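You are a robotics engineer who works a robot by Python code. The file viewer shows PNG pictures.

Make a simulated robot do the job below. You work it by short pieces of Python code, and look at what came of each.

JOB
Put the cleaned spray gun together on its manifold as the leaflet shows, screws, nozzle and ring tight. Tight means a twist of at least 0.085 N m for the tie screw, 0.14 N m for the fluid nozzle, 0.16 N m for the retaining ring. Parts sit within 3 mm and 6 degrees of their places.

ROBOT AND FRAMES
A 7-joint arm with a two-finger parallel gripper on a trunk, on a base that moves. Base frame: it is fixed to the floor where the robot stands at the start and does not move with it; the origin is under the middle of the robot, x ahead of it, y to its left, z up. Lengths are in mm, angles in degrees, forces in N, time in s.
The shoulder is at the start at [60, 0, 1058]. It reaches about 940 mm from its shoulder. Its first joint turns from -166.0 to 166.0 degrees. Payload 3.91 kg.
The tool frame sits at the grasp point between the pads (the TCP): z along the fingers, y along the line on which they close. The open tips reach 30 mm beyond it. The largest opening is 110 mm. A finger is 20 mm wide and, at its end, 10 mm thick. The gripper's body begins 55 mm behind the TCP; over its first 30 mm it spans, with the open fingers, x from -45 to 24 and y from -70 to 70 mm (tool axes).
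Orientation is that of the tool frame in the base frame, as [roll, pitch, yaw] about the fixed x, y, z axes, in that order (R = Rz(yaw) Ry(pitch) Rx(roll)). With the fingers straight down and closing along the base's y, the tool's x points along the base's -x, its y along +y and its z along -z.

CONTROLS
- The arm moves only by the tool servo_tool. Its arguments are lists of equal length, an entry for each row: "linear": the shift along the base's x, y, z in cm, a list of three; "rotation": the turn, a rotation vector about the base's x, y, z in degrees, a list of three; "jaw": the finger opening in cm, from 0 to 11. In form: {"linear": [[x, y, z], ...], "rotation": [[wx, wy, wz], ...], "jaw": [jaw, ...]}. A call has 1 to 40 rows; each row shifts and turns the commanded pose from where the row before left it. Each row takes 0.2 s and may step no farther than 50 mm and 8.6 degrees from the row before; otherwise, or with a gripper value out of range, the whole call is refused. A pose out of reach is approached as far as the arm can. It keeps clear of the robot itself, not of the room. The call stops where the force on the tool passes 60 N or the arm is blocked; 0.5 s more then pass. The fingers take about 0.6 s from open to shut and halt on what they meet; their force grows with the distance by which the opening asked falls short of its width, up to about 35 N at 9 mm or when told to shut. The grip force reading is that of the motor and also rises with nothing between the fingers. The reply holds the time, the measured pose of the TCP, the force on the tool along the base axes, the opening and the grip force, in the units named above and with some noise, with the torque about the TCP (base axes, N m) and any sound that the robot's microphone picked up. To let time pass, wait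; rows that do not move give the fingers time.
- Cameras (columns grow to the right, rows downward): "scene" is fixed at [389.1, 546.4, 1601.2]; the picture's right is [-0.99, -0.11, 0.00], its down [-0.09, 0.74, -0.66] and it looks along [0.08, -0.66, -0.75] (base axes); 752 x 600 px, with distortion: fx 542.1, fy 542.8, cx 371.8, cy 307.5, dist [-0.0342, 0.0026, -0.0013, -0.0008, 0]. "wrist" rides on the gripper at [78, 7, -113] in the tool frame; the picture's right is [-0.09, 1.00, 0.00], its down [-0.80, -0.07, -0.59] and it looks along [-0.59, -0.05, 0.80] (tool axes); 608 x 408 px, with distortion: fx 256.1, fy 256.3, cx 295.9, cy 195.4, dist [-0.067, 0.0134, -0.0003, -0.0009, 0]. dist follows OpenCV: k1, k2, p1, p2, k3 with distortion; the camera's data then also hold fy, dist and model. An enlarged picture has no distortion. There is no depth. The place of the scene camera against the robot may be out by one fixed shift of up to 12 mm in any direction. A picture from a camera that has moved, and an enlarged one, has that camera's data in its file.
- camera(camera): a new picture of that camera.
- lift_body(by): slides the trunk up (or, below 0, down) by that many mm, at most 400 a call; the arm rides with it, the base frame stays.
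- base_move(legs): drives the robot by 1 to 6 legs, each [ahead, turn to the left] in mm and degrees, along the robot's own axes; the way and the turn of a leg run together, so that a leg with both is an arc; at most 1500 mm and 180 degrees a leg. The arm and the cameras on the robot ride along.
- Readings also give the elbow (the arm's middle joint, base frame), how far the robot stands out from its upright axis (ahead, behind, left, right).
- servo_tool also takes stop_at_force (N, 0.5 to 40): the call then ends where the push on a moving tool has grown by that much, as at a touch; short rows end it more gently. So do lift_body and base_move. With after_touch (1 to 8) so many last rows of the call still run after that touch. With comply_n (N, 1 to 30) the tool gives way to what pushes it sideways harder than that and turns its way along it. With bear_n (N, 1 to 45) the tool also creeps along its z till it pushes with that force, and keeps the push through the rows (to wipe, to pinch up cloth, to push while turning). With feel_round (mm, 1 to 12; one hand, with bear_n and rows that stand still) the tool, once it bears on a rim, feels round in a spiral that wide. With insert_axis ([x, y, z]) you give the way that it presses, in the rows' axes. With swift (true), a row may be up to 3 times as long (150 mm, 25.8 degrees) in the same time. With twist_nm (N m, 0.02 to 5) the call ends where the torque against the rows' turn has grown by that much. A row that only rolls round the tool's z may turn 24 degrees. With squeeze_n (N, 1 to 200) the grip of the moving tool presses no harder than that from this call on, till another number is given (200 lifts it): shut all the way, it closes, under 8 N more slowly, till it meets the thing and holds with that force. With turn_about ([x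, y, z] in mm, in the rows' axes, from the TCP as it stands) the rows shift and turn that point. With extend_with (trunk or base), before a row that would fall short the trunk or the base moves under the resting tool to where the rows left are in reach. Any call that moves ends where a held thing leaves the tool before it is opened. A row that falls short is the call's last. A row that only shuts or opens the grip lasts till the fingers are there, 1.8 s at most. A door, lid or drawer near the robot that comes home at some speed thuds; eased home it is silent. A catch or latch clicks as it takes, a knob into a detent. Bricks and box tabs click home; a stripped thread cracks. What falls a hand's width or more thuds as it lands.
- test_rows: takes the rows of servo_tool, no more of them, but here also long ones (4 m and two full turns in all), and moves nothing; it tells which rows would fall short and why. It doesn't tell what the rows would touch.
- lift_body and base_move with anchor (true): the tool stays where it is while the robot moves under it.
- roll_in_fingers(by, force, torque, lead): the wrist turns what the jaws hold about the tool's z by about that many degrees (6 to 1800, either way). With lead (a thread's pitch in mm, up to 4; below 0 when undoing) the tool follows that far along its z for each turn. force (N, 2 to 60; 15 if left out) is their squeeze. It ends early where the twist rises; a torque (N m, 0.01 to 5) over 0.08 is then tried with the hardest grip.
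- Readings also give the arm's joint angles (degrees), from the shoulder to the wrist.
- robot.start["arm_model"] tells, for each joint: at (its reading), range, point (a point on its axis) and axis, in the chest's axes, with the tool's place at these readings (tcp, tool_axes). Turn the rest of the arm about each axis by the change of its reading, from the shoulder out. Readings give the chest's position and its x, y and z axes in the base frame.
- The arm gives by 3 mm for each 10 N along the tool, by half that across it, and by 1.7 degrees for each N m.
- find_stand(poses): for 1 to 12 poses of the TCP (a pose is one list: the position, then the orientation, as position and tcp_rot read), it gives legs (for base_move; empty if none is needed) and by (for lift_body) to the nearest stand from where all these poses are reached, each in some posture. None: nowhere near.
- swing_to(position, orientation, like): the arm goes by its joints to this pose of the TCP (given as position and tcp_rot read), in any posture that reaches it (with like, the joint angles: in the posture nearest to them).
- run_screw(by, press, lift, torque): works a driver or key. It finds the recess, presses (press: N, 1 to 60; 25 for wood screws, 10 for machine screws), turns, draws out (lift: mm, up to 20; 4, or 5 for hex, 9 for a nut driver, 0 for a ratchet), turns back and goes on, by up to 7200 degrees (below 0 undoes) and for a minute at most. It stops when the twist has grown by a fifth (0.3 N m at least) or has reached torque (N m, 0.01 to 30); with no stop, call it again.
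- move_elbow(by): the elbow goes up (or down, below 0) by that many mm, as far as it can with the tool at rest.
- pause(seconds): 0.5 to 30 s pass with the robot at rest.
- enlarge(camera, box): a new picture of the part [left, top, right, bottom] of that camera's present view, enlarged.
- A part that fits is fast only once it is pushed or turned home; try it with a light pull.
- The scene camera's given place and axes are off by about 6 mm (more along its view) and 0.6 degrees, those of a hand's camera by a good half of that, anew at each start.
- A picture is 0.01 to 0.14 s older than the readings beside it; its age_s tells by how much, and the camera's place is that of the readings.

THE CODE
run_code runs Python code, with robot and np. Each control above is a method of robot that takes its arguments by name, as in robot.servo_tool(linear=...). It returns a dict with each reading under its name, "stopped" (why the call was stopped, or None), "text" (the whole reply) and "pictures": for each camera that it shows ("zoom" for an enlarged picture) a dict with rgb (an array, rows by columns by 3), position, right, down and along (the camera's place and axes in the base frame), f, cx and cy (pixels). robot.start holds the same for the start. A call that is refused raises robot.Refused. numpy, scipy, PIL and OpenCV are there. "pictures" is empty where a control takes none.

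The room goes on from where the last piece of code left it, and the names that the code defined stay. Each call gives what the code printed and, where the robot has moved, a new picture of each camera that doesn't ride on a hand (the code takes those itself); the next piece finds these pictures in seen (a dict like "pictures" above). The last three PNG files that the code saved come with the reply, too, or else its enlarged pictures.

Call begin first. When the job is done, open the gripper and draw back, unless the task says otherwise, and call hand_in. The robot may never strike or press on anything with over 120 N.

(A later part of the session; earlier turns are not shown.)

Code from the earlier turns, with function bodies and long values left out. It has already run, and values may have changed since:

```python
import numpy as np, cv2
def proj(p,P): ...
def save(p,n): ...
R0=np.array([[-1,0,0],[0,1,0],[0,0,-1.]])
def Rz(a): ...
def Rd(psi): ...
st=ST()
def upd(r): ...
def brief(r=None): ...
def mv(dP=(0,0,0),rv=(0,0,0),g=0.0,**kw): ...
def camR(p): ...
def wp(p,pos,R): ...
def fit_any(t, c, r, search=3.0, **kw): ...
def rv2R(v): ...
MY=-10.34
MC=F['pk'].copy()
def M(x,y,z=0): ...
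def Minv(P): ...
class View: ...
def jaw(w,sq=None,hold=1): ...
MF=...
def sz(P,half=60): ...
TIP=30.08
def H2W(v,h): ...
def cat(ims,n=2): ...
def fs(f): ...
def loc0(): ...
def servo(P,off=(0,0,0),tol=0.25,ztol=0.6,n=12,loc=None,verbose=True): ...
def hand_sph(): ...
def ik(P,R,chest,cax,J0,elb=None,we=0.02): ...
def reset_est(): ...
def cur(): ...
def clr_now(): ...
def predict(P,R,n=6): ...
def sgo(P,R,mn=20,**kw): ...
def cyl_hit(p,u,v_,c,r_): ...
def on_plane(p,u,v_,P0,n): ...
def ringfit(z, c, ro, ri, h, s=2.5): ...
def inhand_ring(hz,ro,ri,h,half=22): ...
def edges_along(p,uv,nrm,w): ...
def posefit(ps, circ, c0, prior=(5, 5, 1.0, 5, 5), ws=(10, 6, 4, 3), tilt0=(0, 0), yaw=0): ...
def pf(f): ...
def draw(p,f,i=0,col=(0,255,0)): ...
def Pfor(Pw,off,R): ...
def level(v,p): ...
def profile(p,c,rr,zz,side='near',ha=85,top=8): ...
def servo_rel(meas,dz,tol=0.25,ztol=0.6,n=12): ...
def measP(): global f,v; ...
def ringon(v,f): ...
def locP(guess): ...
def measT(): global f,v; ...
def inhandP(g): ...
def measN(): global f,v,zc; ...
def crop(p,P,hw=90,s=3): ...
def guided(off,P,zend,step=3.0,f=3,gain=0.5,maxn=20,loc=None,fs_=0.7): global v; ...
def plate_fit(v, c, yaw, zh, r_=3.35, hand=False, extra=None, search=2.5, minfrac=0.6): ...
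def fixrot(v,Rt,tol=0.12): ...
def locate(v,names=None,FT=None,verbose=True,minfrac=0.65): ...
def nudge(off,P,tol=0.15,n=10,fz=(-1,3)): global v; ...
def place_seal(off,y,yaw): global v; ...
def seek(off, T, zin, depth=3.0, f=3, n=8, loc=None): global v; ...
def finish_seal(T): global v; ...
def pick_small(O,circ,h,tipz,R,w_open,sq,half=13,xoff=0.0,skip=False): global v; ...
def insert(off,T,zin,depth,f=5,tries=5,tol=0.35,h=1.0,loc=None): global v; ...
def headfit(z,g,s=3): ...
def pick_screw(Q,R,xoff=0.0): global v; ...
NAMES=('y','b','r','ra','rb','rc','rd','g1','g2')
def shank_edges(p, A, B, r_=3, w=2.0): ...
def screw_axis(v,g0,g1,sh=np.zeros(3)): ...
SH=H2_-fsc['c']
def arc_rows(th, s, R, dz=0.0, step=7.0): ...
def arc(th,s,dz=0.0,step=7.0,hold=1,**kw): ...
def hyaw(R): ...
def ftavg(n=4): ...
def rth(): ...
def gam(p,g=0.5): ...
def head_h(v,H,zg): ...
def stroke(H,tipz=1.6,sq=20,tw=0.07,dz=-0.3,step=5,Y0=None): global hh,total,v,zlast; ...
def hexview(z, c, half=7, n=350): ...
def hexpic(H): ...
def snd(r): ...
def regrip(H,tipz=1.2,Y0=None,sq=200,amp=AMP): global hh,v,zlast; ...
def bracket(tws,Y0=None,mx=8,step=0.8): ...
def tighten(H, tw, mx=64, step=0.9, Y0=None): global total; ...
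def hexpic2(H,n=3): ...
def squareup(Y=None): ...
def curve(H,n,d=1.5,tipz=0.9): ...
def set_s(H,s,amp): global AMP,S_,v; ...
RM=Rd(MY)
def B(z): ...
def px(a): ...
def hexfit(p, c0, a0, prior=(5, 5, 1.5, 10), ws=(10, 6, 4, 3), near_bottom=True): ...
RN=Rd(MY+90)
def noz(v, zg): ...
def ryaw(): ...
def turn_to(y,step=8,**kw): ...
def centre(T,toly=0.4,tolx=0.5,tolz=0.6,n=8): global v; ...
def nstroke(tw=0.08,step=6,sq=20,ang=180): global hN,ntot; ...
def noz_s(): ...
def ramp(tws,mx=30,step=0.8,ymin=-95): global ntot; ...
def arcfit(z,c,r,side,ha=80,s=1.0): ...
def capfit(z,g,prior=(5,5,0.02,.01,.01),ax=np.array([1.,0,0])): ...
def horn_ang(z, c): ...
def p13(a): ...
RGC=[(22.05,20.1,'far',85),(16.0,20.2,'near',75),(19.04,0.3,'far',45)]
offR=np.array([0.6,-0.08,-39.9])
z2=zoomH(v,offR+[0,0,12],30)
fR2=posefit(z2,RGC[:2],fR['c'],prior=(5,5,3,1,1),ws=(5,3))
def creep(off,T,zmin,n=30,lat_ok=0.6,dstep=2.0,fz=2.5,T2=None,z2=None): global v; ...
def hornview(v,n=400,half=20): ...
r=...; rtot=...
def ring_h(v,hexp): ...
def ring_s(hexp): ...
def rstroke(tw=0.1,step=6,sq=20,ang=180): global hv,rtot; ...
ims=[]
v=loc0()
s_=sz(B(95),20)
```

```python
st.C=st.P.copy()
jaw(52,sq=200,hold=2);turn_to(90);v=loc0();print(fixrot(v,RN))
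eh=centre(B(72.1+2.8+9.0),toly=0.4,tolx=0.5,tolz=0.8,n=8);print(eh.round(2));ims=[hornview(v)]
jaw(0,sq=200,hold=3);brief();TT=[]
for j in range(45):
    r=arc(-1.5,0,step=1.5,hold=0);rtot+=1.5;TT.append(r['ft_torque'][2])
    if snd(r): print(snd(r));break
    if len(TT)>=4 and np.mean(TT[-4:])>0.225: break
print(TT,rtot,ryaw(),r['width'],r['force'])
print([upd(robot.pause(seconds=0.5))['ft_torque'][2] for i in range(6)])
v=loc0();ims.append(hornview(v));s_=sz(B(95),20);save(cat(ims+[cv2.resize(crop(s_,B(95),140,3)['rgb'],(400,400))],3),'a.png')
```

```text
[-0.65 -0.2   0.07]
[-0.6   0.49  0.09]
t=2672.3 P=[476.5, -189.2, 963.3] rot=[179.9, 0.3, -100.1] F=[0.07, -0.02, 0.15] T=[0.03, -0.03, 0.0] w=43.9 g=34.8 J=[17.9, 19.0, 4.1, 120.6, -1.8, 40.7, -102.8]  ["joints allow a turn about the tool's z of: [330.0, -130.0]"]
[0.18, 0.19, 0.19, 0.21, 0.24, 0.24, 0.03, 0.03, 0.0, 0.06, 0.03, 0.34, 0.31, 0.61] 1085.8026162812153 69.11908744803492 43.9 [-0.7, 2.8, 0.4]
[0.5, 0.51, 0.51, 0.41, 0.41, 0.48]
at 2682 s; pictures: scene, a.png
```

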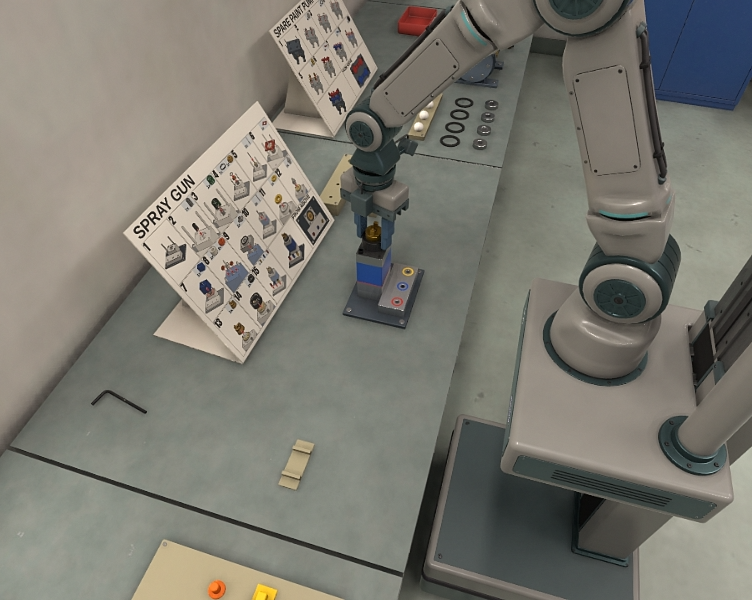

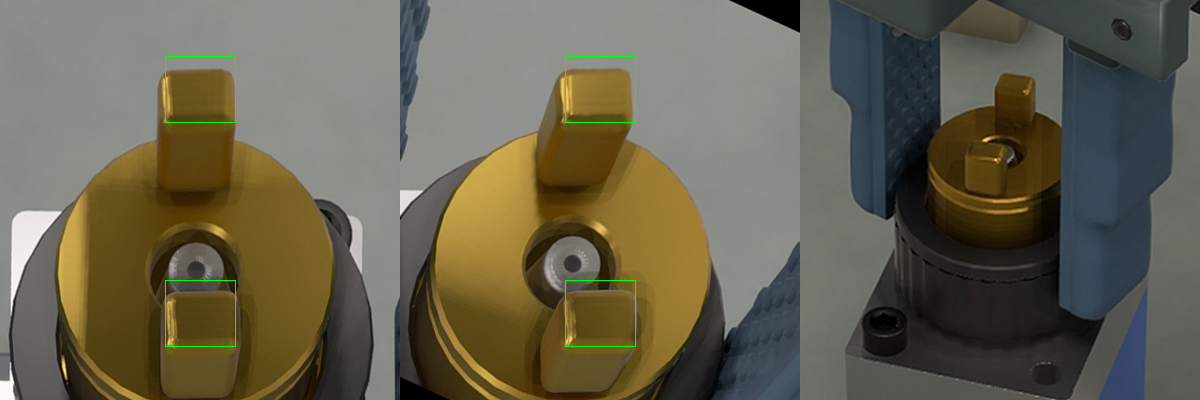

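```python
def rib_phase(v,zt=None):
    # unwrap the ring's near wall, just under its top edge, against the angle in the M frame
    z=v.zoom(B(90),30);a0=np.degrees(np.arctan2(*(z['position']-B(0))[[1,0]]))
    a=np.radians(a0+np.linspace(-45,45,541));zz=np.linspace(96,73,140)
    A,Z=np.meshgrid(a,zz);c=B(0);P=np.c_[c[0]+22.3*np.cos(A.ravel()),c[1]+22.3*np.sin(A.ravel()),c[2]+Z.ravel()];uv=proj(z,P).astype(np.float32)
    im=gam(cv2.remap(z['rgb'],uv[:,0].reshape(A.shape),uv[:,1].reshape(A.shape),cv2.INTER_CUBIC),0.45).copy()
    for t in range(-360,360,15):
        x=int(round((t+MY-a0+45)*6))
        if 0<=x<541: cv2.line(im,(x,0),(x,12),(0,255,0),1)
    return im
v=loc0();ims=[rib_phase(v)];log=[];back=0
for j in range(12):
    r=arc(0.5,0,step=0.5,hold=0);back+=0.5;log.append(r['ft_torque'][2])
    if snd(r): print(snd(r))
    if j>0 and np.mean(log[-2:])<-0.11: break
print(log,back,r['width']);print([upd(robot.pause(seconds=0.5))['ft_torque'][2] for i in range(4)])
v=loc0();ims.append(rib_phase(v))
save(cv2.resize(cat(ims,1),None,fx=2.5,fy=2.5),'a.png')
```

```text
[0.28, 0.06, -0.16, -0.3] 2.0 43.9
[-0.25, -0.16, -0.19, -0.19]
at 2685 s; pictures: scene, a.png
```

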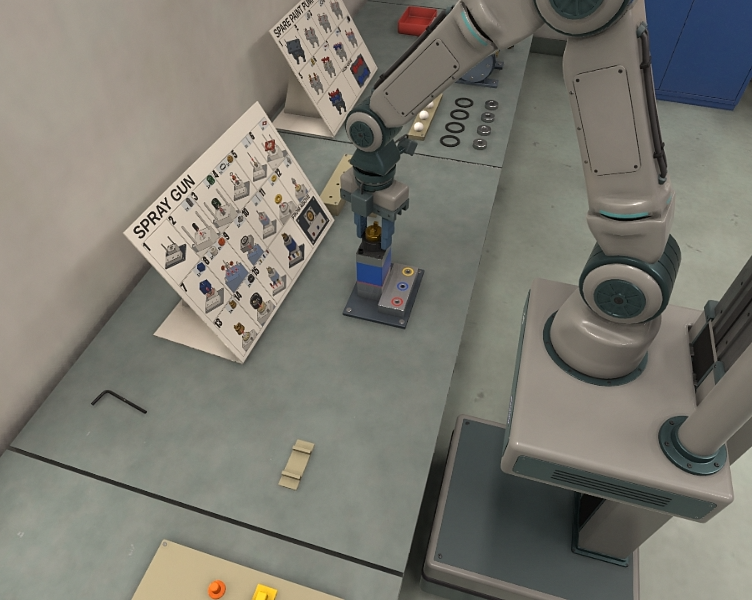

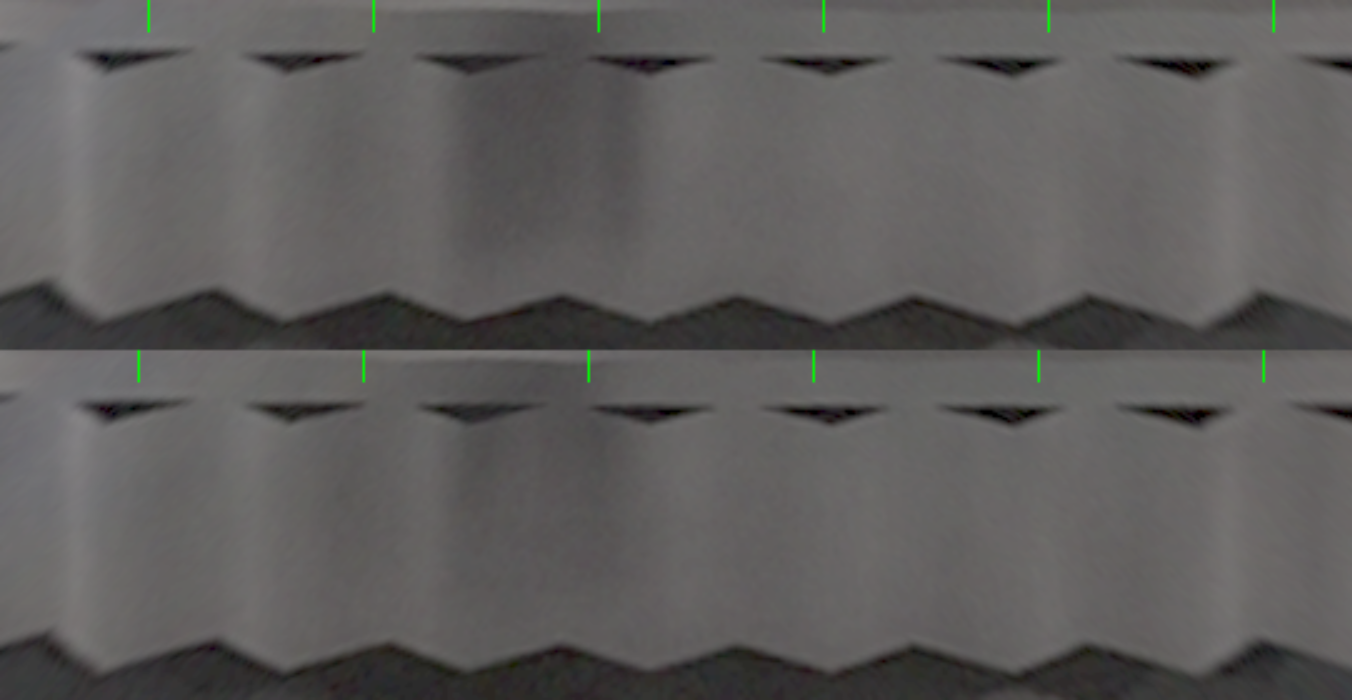

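```python
log=[]
for j in range(10):
    r=arc(-0.4,0,step=0.4,hold=0);log.append(r['ft_torque'][2])
    if snd(r): print(snd(r))
    if log[-1]>0.29: break
print(log);print([upd(robot.pause(seconds=0.5))['ft_torque'][2] for i in range(3)])
v=loc0();ims.append(rib_phase(v))
r=jaw(52,sq=200,hold=3);print(snd(r));v=loc0();ims.append(rib_phase(v))
mv((0,0,25),step=6,hold=1);mv((0,0,30),hold=1);turn_to(0)
v=locate(View(),names=[k for k in NAMES if k not in('g1','g2')])
x=plate_fit(v,M(0,0,72.1),MY,72.1+MC[2]);print(Minv(x[:3]))
hv=hornview(v);s_=sz(B(90),20)
save(cv2.resize(cat(ims,1),None,fx=2,fy=2),'b.png');save(cat([hv,v.zoom(B(95),36),crop(s_,B(85),160,3)],3),'a.png')
```

```text
[0.04, 0.31]
[0.18, 0.3, 0.19]

loc ['y', 'b', 'r', 'ra', 'rb', 'rc', 'rd'] corr [ 0.35 -0.41 -0.   -0.03  0.01  0.51] cost 5.3 M [  0.21  -0.85 169.08] tilt [-0.1   0.18  0.67]
plate [(18, -25), (-18, 25), (-18, -25)] c [ 475.12 -190.26  922.59] yaw -10.45 tilt [-2.93  9.8 ] cost 6.1
[-0.44979163 -0.28203953 73.26346031]
at 2693 s; pictures: scene, b.png
```

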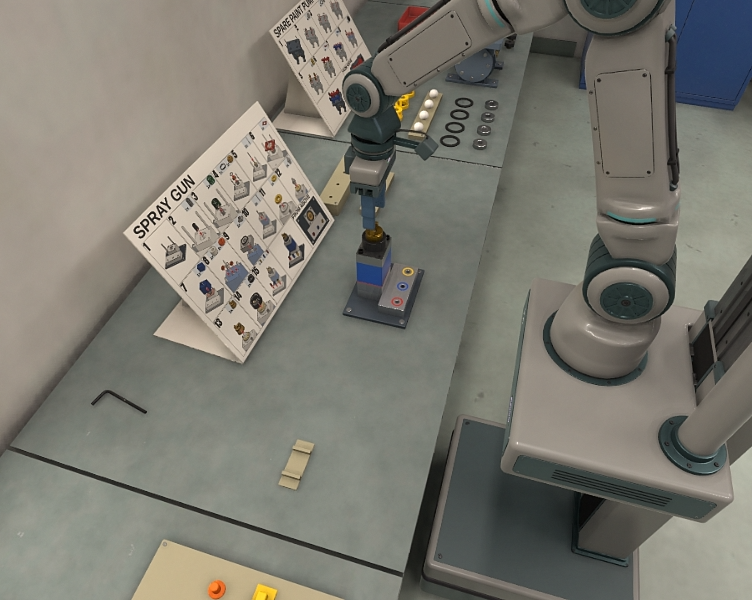

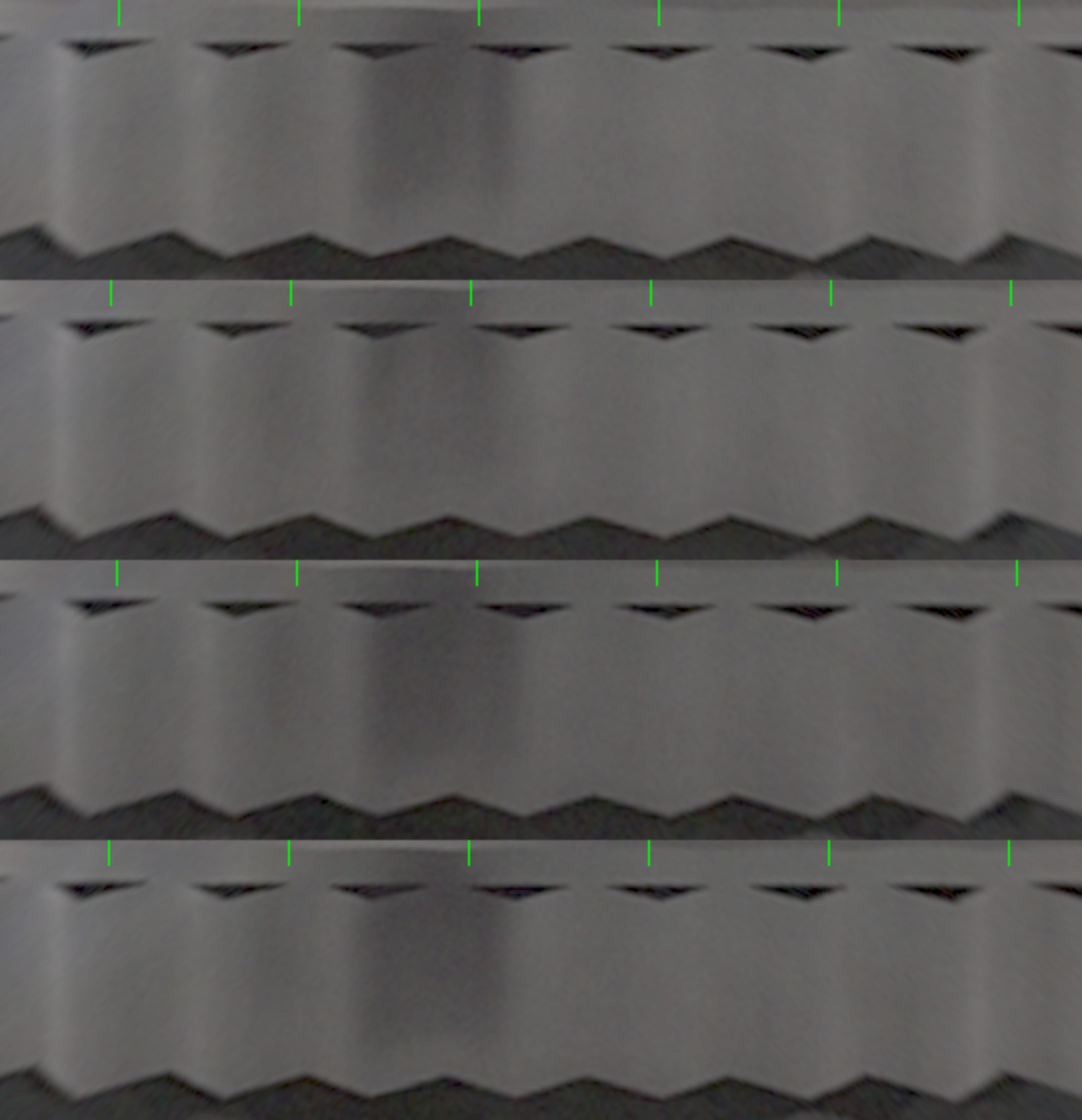

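```python
for k in ('g1','g2'):
    c,r_=MF[k];z=v.zoom(c,11);f=fit_any(z,c,r_,2.0);print(k,Minv(c).round(2),Minv(f['c']).round(2) if f else None,fs(f) if f else '')
save(cat([hv,v.zoom(B(95),36),crop(s_,B(85),160,2)],2),'a.png')
```

```text
g1 [-17.67  25.06  72.  ] [-17.77  24.99  72.  ] c=[ 462.62 -162.29  921.33] r=3.39 frac=0.99 sd=0.037
g2 [ 17.73 -25.36  72.  ] [ 17.64 -25.44  72.  ] c=[ 488.4  -218.25  921.33] r=3.37 frac=0.62 sd=0.015
at 2693 s; pictures: a.png
```

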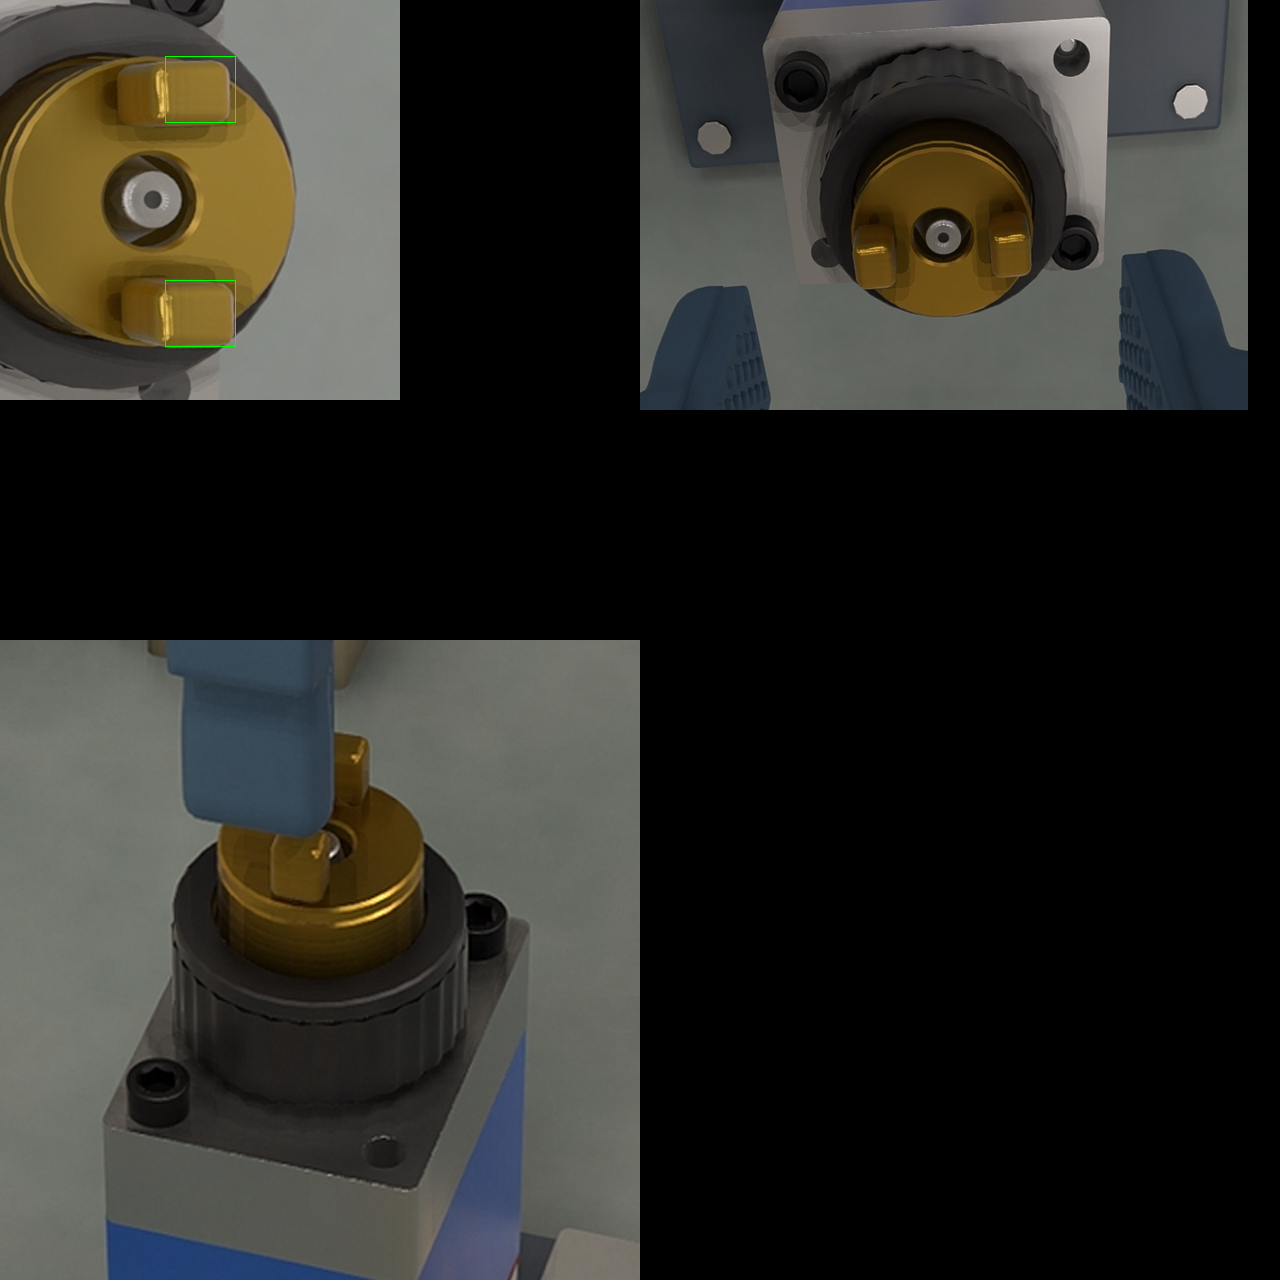

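```python
def unwrap(z,c,ztop,a0,span=45):
    a=np.radians(a0+np.linspace(-span,span,int(12*span+1)));zz=np.linspace(ztop+1.5,ztop-21.5,140)
    A,Z=np.meshgrid(a,zz);P=np.c_[c[0]+22.3*np.cos(A.ravel()),c[1]+22.3*np.sin(A.ravel()),Z.ravel()];uv=proj(z,P).astype(np.float32)
    im=gam(cv2.remap(z['rgb'],uv[:,0].reshape(A.shape),uv[:,1].reshape(A.shape),cv2.INTER_CUBIC),0.45).copy()
    cv2.line(im,(int(6*span),0),(int(6*span),14),(255,0,0),1);return im
# z2: the ring in the fingers before it was lowered (hand frame); the camera lies at hand angle 185
u0=unwrap(z2,fR2['c'],fR2['c'][2]+20.1,180)
vz=v.zoom(B(90),30);f=posefit(vz,RGC[:1],B(74.9),prior=(.3,.3,3,.01,.01),ws=(6,4,3));print(pf(f),Minv(f['c']))
u1=unwrap(vz,B(0),B(95.0)[2],MY+180)
save(cv2.resize(cat([u0,u1,ims[0],ims[3]],1),None,fx=2,fy=2),'a.png')
```

```text
c=[ 475.56 -190.32  924.26] tilt=[ 0. -0.] frac=0.93 sd=0.32 [-0.00734541 -0.26052375 74.92942207]
at 2693 s; pictures: a.png
```

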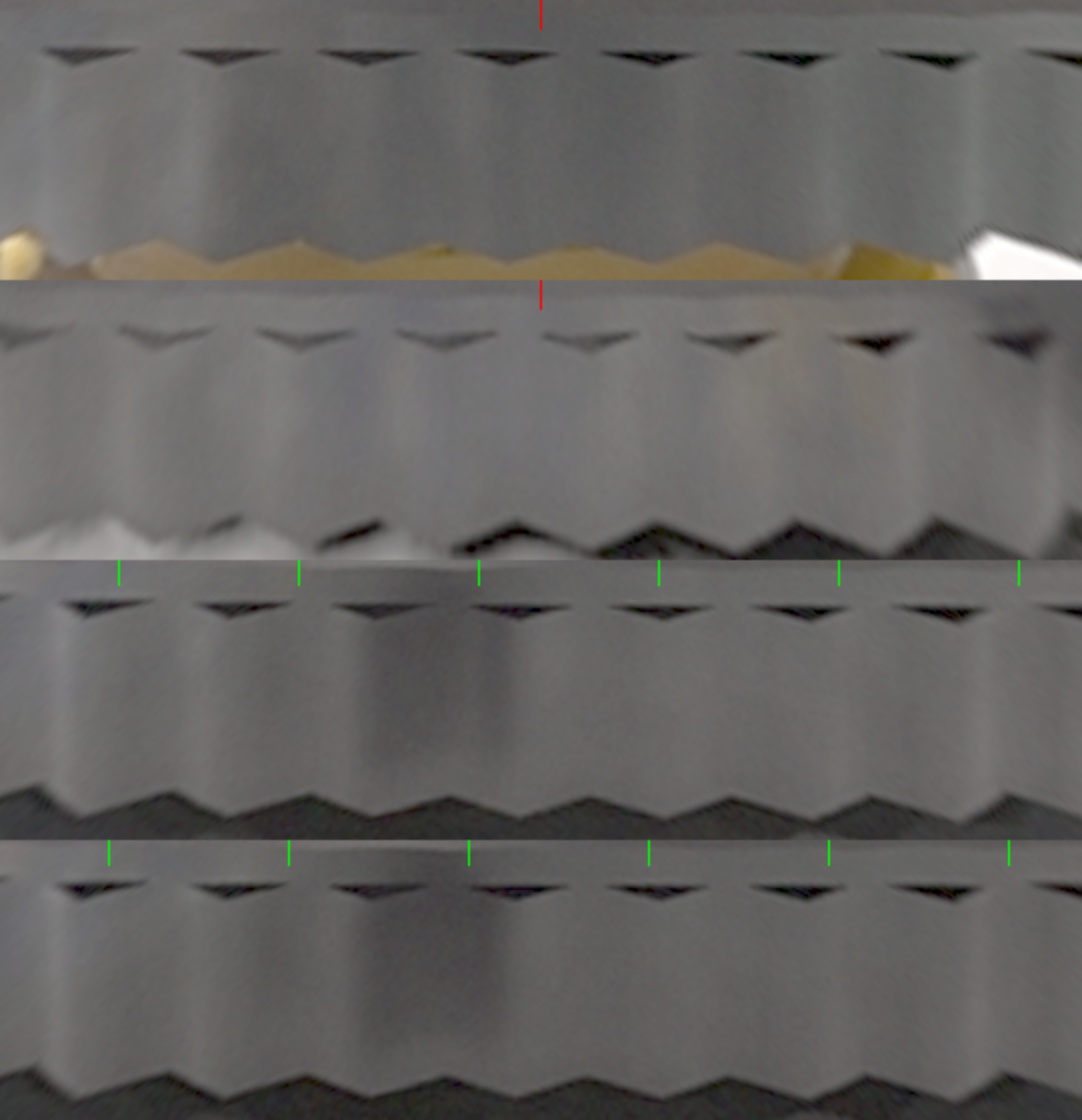

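```python
turn_to(94);v=loc0();print(fixrot(v,Rd(MY+94)))
v=servo(B(125),(0,-0.1,-TIP),tol=0.7,ztol=1.5,n=4)
r=mv((0,0,-39),step=4,hold=2,stop_at_force=3);print(r['stopped'])
eh=centre(B(85),toly=0.4,tolx=0.5,tolz=0.8,n=8)
res=[]
for y in range(94,50,-4):
    turn_to(y)
    if y%3==0: centre(B(85),toly=0.4,tolx=0.6,tolz=1.0,n=5)
    jaw(0,sq=14,hold=5);T,F=ftavg(3);w_=st.r['width'];res.append((y,w_,float(T[2]),st.r['gripper_force']))
    jaw(50,sq=200,hold=2)
for q in res: print(q)
v=loc0();save(cv2.resize(cat([ims[3],rib_phase(v)],1),None,fx=2,fy=2),'a.png')
```

```text
[ 0.13  0.01 -0.26]
servo [[0.01, 0.73, -13.35], [-0.69, -0.81, -0.77], [0.07, 0.02, -0.66]] n 6
None
(94, 44.3, -0.003, 12.9)
(90, 43.7, -0.023, 13.4)
(86, 43.2, -0.043, 13.0)
(82, 43.5, 0.07, 13.6)
(78, 43.8, 0.053, 13.5)
(74, 44.2, -0.003, 13.7)
(70, 44.2, 0.04, 13.4)
(66, 44.3, -0.02, 13.3)
(62, 44.1, 0.003, 13.2)
(58, 43.5, -0.027, 12.8)
(54, 43.1, 0.04, 13.6)
at 2761 s; pictures: scene, a.png
```

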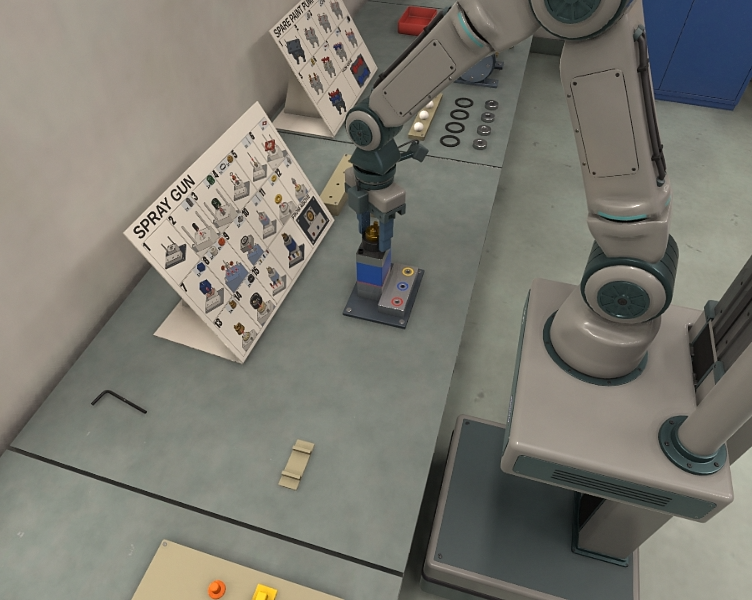

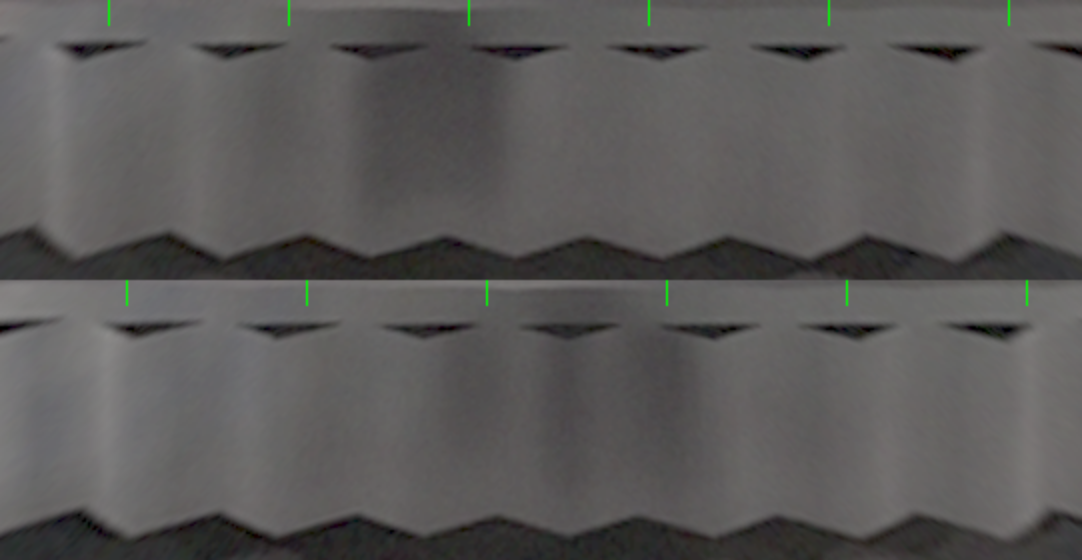

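```python
turn_to(54.5);eh=centre(B(84),toly=0.35,tolx=0.5,tolz=0.8,n=8);print(eh.round(2))
jaw(0,sq=200,hold=3);brief();log=[];v=loc0();y0=hyaw(v.R)
for j in range(40):
    d=0.5 if j<10 else 1.5
    r=arc(d,0,step=d,hold=0);log.append((round(ryaw()-54.5,1),r['ft_torque'][2]))
    if snd(r): print(j,snd(r))
    if r['ft_torque'][2]<-0.85: break
print(log,r['width'])
v=loc0();print('hand turned',hyaw(v.R)-y0)
save(cat([hornview(v),cv2.resize(rib_phase(v),None,fx=2,fy=2)],1),'a.png')
```

```text
[-0.76 -0.08  0.49]
t=2767.2 P=[476.3, -188.6, 962.4] rot=[179.9, 0.0, -136.1] F=[0.15, -0.19, 0.08] T=[0.0, 0.02, 0.02] w=42.7 g=34.8 J=[9.6, 19.0, -5.5, 120.6, 2.8, 40.6, -70.9]  ["joints allow a turn about the tool's z of: [300.0, -160.0]"]
[(np.float64(0.2), -0.21), (np.float64(0.7), -0.31), (np.float64(1.2), -0.32), (np.float64(1.7), -0.32), (np.float64(2.2), -0.31), (np.float64(2.7), -0.31), (np.float64(3.2), -0.03), (np.float64(3.7), 0.03), (np.float64(4.2), -0.03), (np.float64(4.7), -0.04), (np.float64(6.2), -0.04), (np.float64(7.7), -0.02), (np.float64(9.2), -0.01), (np.float64(10.7), -0.26), (np.float64(12.2), -0.21), (np.float64(13.7), -0.21), (np.float64(15.2), -0.22), (np.float64(16.7), -0.18), (np.float64(18.2), -0.17), (np.float64(19.7), -0.11), (np.float64(21.2), -0.1), (np.float64(22.7), -0.1), (np.float64(24.2), -0.09), (np.float64(25.7), -0.05), (np.float64(27.2), -0.05), (np.float64(28.7), 0.02), (np.float64(30.2), -0.06), (np.float64(31.7), 0.01), (np.float64(33.2), -0.04), (np.float64(34.7), -0.03), (np.float64(36.2), -0.04), (np.float64(37.7), -0.03), (np.float64(39.2), -0.03), (np.float64(40.7), 0.0), (np.float64(42.2), -0.04), (np.float64(43.7), -0.05), (np.float64(45.2), -0.02), (np.float64(46.7), -0.05), (np.float64(48.2), -0.08), (np.float64(49.7), -0.03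)] 42.7
hand turned 49.72589347530763
at 2784 s; pictures: scene, a.png
```

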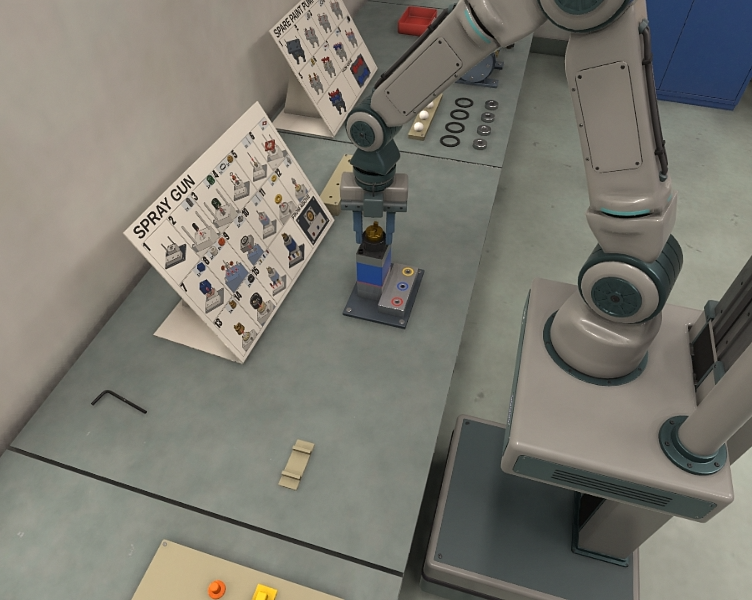

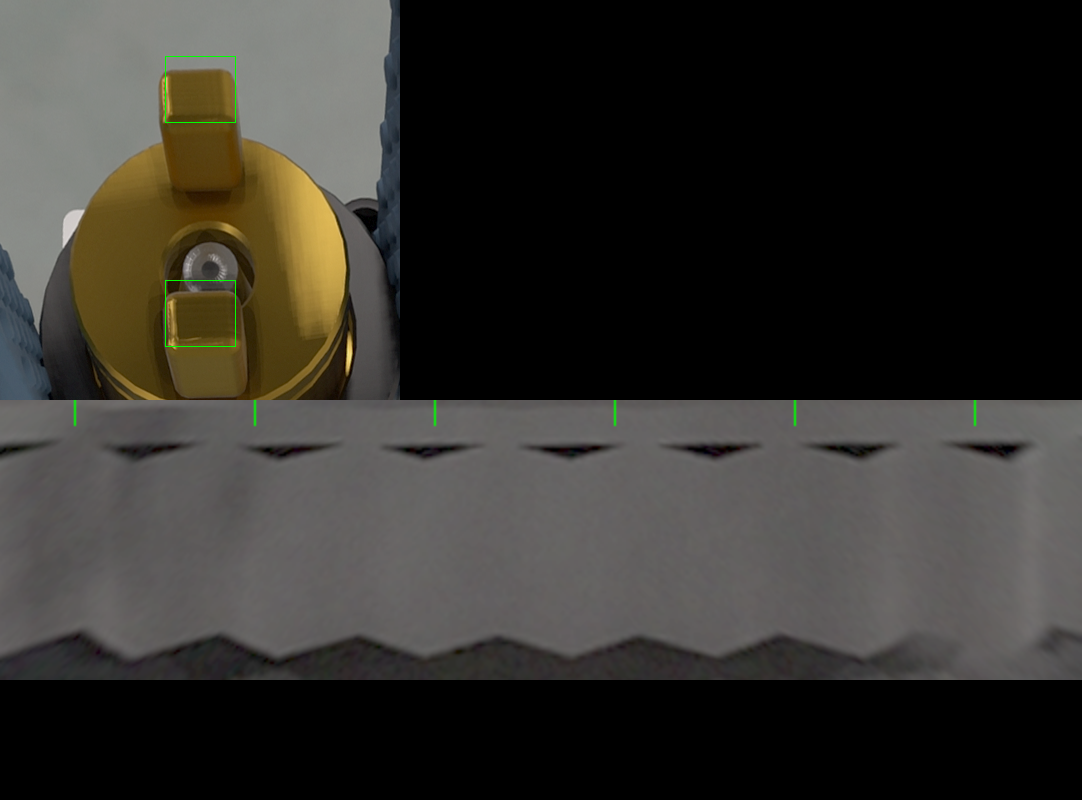

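```python
r=arc(-22,0,step=2,hold=1);log=[]
for j in range(30):
    rem=ryaw()-54.5;d=1.5 if rem>3 else 0.5
    r=arc(-d,0,step=d,hold=0);log.append((float(round(ryaw()-54.5,1)),r['ft_torque'][2]))
    if snd(r): print(j,snd(r))
    if r['ft_torque'][2]>0.40 or ryaw()-54.5<-2.0: break
print(log,r['width']);print([upd(robot.pause(seconds=0.5))['ft_torque'][2] for i in range(4)])
r=jaw(52,sq=200,hold=3);print(snd(r));v=loc0()
save(cat([hornview(v),cv2.resize(rib_phase(v),None,fx=2,fy=2),cv2.resize(ims[0],None,fx=2,fy=2)],1),'a.png');print(ryaw())
```

```text
[(26.2, 0.09), (24.7, 0.08), (23.2, 0.09), (21.7, 0.12), (20.2, 0.12), (18.7, 0.09), (17.2, 0.2), (15.7, 0.18), (14.2, 0.2), (12.7, 0.22), (11.2, 0.25), (9.7, 0.23), (8.2, 0.04), (6.7, 0.02), (5.2, 0.05), (3.7, 0.04), (2.2, 0.15), (1.7, 0.21), (1.2, 0.29), (0.7, 0.3), (0.2, 0.31), (-0.3, 0.32), (-0.8, 0.26), (-1.3, 0.33), (-1.8, 0.5)] 42.7
[0.52, 0.53, 0.58, 0.52]

52.73320032753048
at 2800 s; pictures: scene, a.png
```

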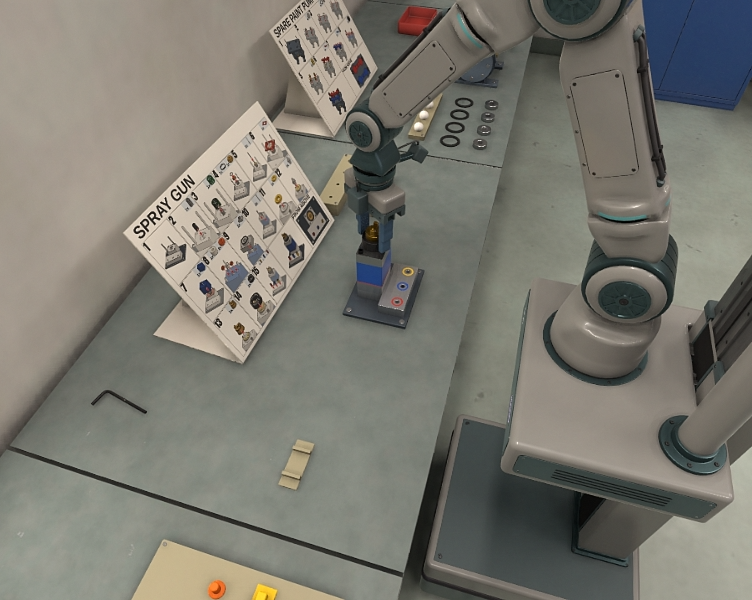

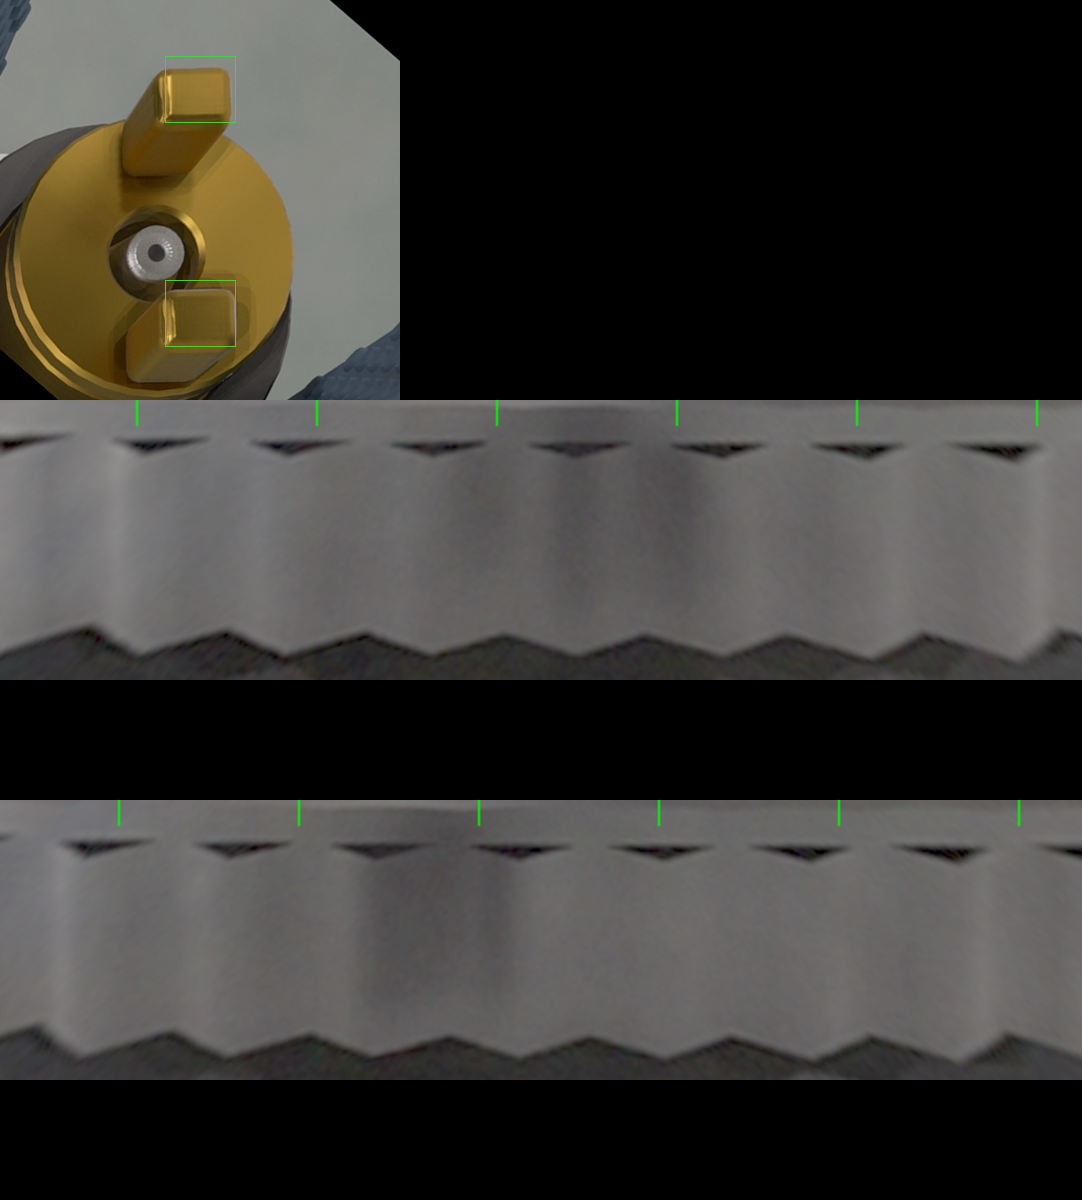

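```python
mv((0,0,25),step=6,hold=1);mv((0,0,35),hold=1);turn_to(0)
v=loc0();print(fixrot(v,RM))
sgo((450,-220,1050),RM,jaw=30)
r=upd(robot.base_move(legs=[[-35,0]]));reset_est();print(r['robot x, y, heading'],r['position'],r['stopped'])
TILT=20
RT=rv2R(-TILT*(Rz(MY)@np.array([0,1.,0])))@RM
print('hand up axis',(RT@R0.T@np.array([0,0,1.])).round(2))
FP={'y':np.array([510.3,-450.6,814.]),'b':np.array([501.6,-500.2,814.]),'r':np.array([492.6,-549.7,814.])}
sgo((470,-400,980),RM)
for k in 'ybr': print(k,predict(Pfor(FP[k]+[0,0,5],(0,0,-TIP),RT),RT),predict(Pfor(MF[k][0]+[0,0,5],(0,0,-TIP),RT),RT))
sgo(Pfor(FP['y']+[0,0,45],(0,0,-TIP),RT),RT)
v=View();fa_=v.zoom(FP['y']+[0,0,12],18);s_=sz(FP['b']+[0,0,10],40)
save(cat([cv2.resize(fa_['rgb'],None,fx=1.5,fy=1.5),s_,v.b]),'a.png')
```

```text
[-0.    0.23 -0.  ]
[450.1, -220.1, 1049.8] [4.7, 10.1, -16.7, 116.6, 3.4, 53.9, -23.0] {'hand_leaf': 255, 'hand_wall': 453, 'arm_leaf': 320, 'arm_wall': 450, 'fing_leaf': 251, 'fing_wall': 495, 'hand_tab': 305} [ 194.  -55. 1431.] 
[3.3, 0.2, -10.2] [415.2, -214.0, 1049.7] None
hand up axis [-0.34  0.06  0.94]
[469.2, -399.8, 980.7] [22.3, 36.3, -16.5, 88.9, 11.4, 56.6, -42.0] {'hand_leaf': 170, 'hand_wall': 401, 'arm_leaf': 233, 'arm_wall': 399, 'fing_leaf': 167, 'fing_wall': 443, 'hand_tab': 236} [ 273. -157. 1348.] 
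y ({'hand_leaf': 106, 'hand_wall': 384, 'arm_leaf': 199, 'arm_wall': 403, 'fing_leaf': 78, 'fing_wall': 395, 'hand_tab': 91}, array([ 40.,  49.,   1.,  92.,  27.,  26., -62.]), np.float64(0.0)) ({'hand_leaf': 179, 'hand_wall': 421, 'arm_leaf': 247, 'arm_wall': 427, 'fing_leaf': 171, 'fing_wall': 458, 'hand_tab': 107}, array([  11.,   28.,  -16.,  138.,  104.,   16., -127.]), np.float64(0.0))
b ({'hand_leaf': 127, 'hand_wall': 384, 'arm_leaf': 217, 'arm_wall': 403, 'fing_leaf': 113, 'fing_wall': 394, 'hand_tab': 91}, array([ 42.,  52.,  -1.,  84.,  27.,  32., -64.]), np.float64(0.0)) ({'hand_leaf': 179, 'hand_wall': 421, 'arm_leaf': 247, 'arm_wall': 427, 'fing_leaf': 170, 'fing_wall': 458, 'hand_tab': 107}, array([ 39.,  28.,  22., 141.,  26.,  -7., -47.]), np.float64(0.0))
r ({'hand_leaf': 149, 'hand_wall': 384, 'arm_leaf': 228, 'arm_wall': 403, 'fing_leaf': 136, 'fing_wall': 394, 'hand_tab': 91}, array([ 45.,  57.,  -2.,  74.,  26.,  38., -65.]), np.float64(0.0)) ({'hand_leaf': 179, 'hand_wall': 421, 'arm_leaf': 248, 'arm_wall': 427, 'fing_leaf': 170, 'fing_wall': 458, 'hand_tab': 107}, array([ 29.,  27.,  19., 143.,  26.,  -9., -39.]), np.float64(0.0))
[500.6, -449.7, 888.9] [37.5, 44.4, -2.1, 91.8, 27.1, 31.1, -60.4] {'hand_leaf': 123, 'hand_wall': 383, 'arm_leaf': 218, 'arm_wall': 429, 'fing_leaf': 94, 'fing_wall': 394, 'hand_tab': 133} [ 260. -229. 1308.]
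at 2810 s; pictures: scene, a.png
```

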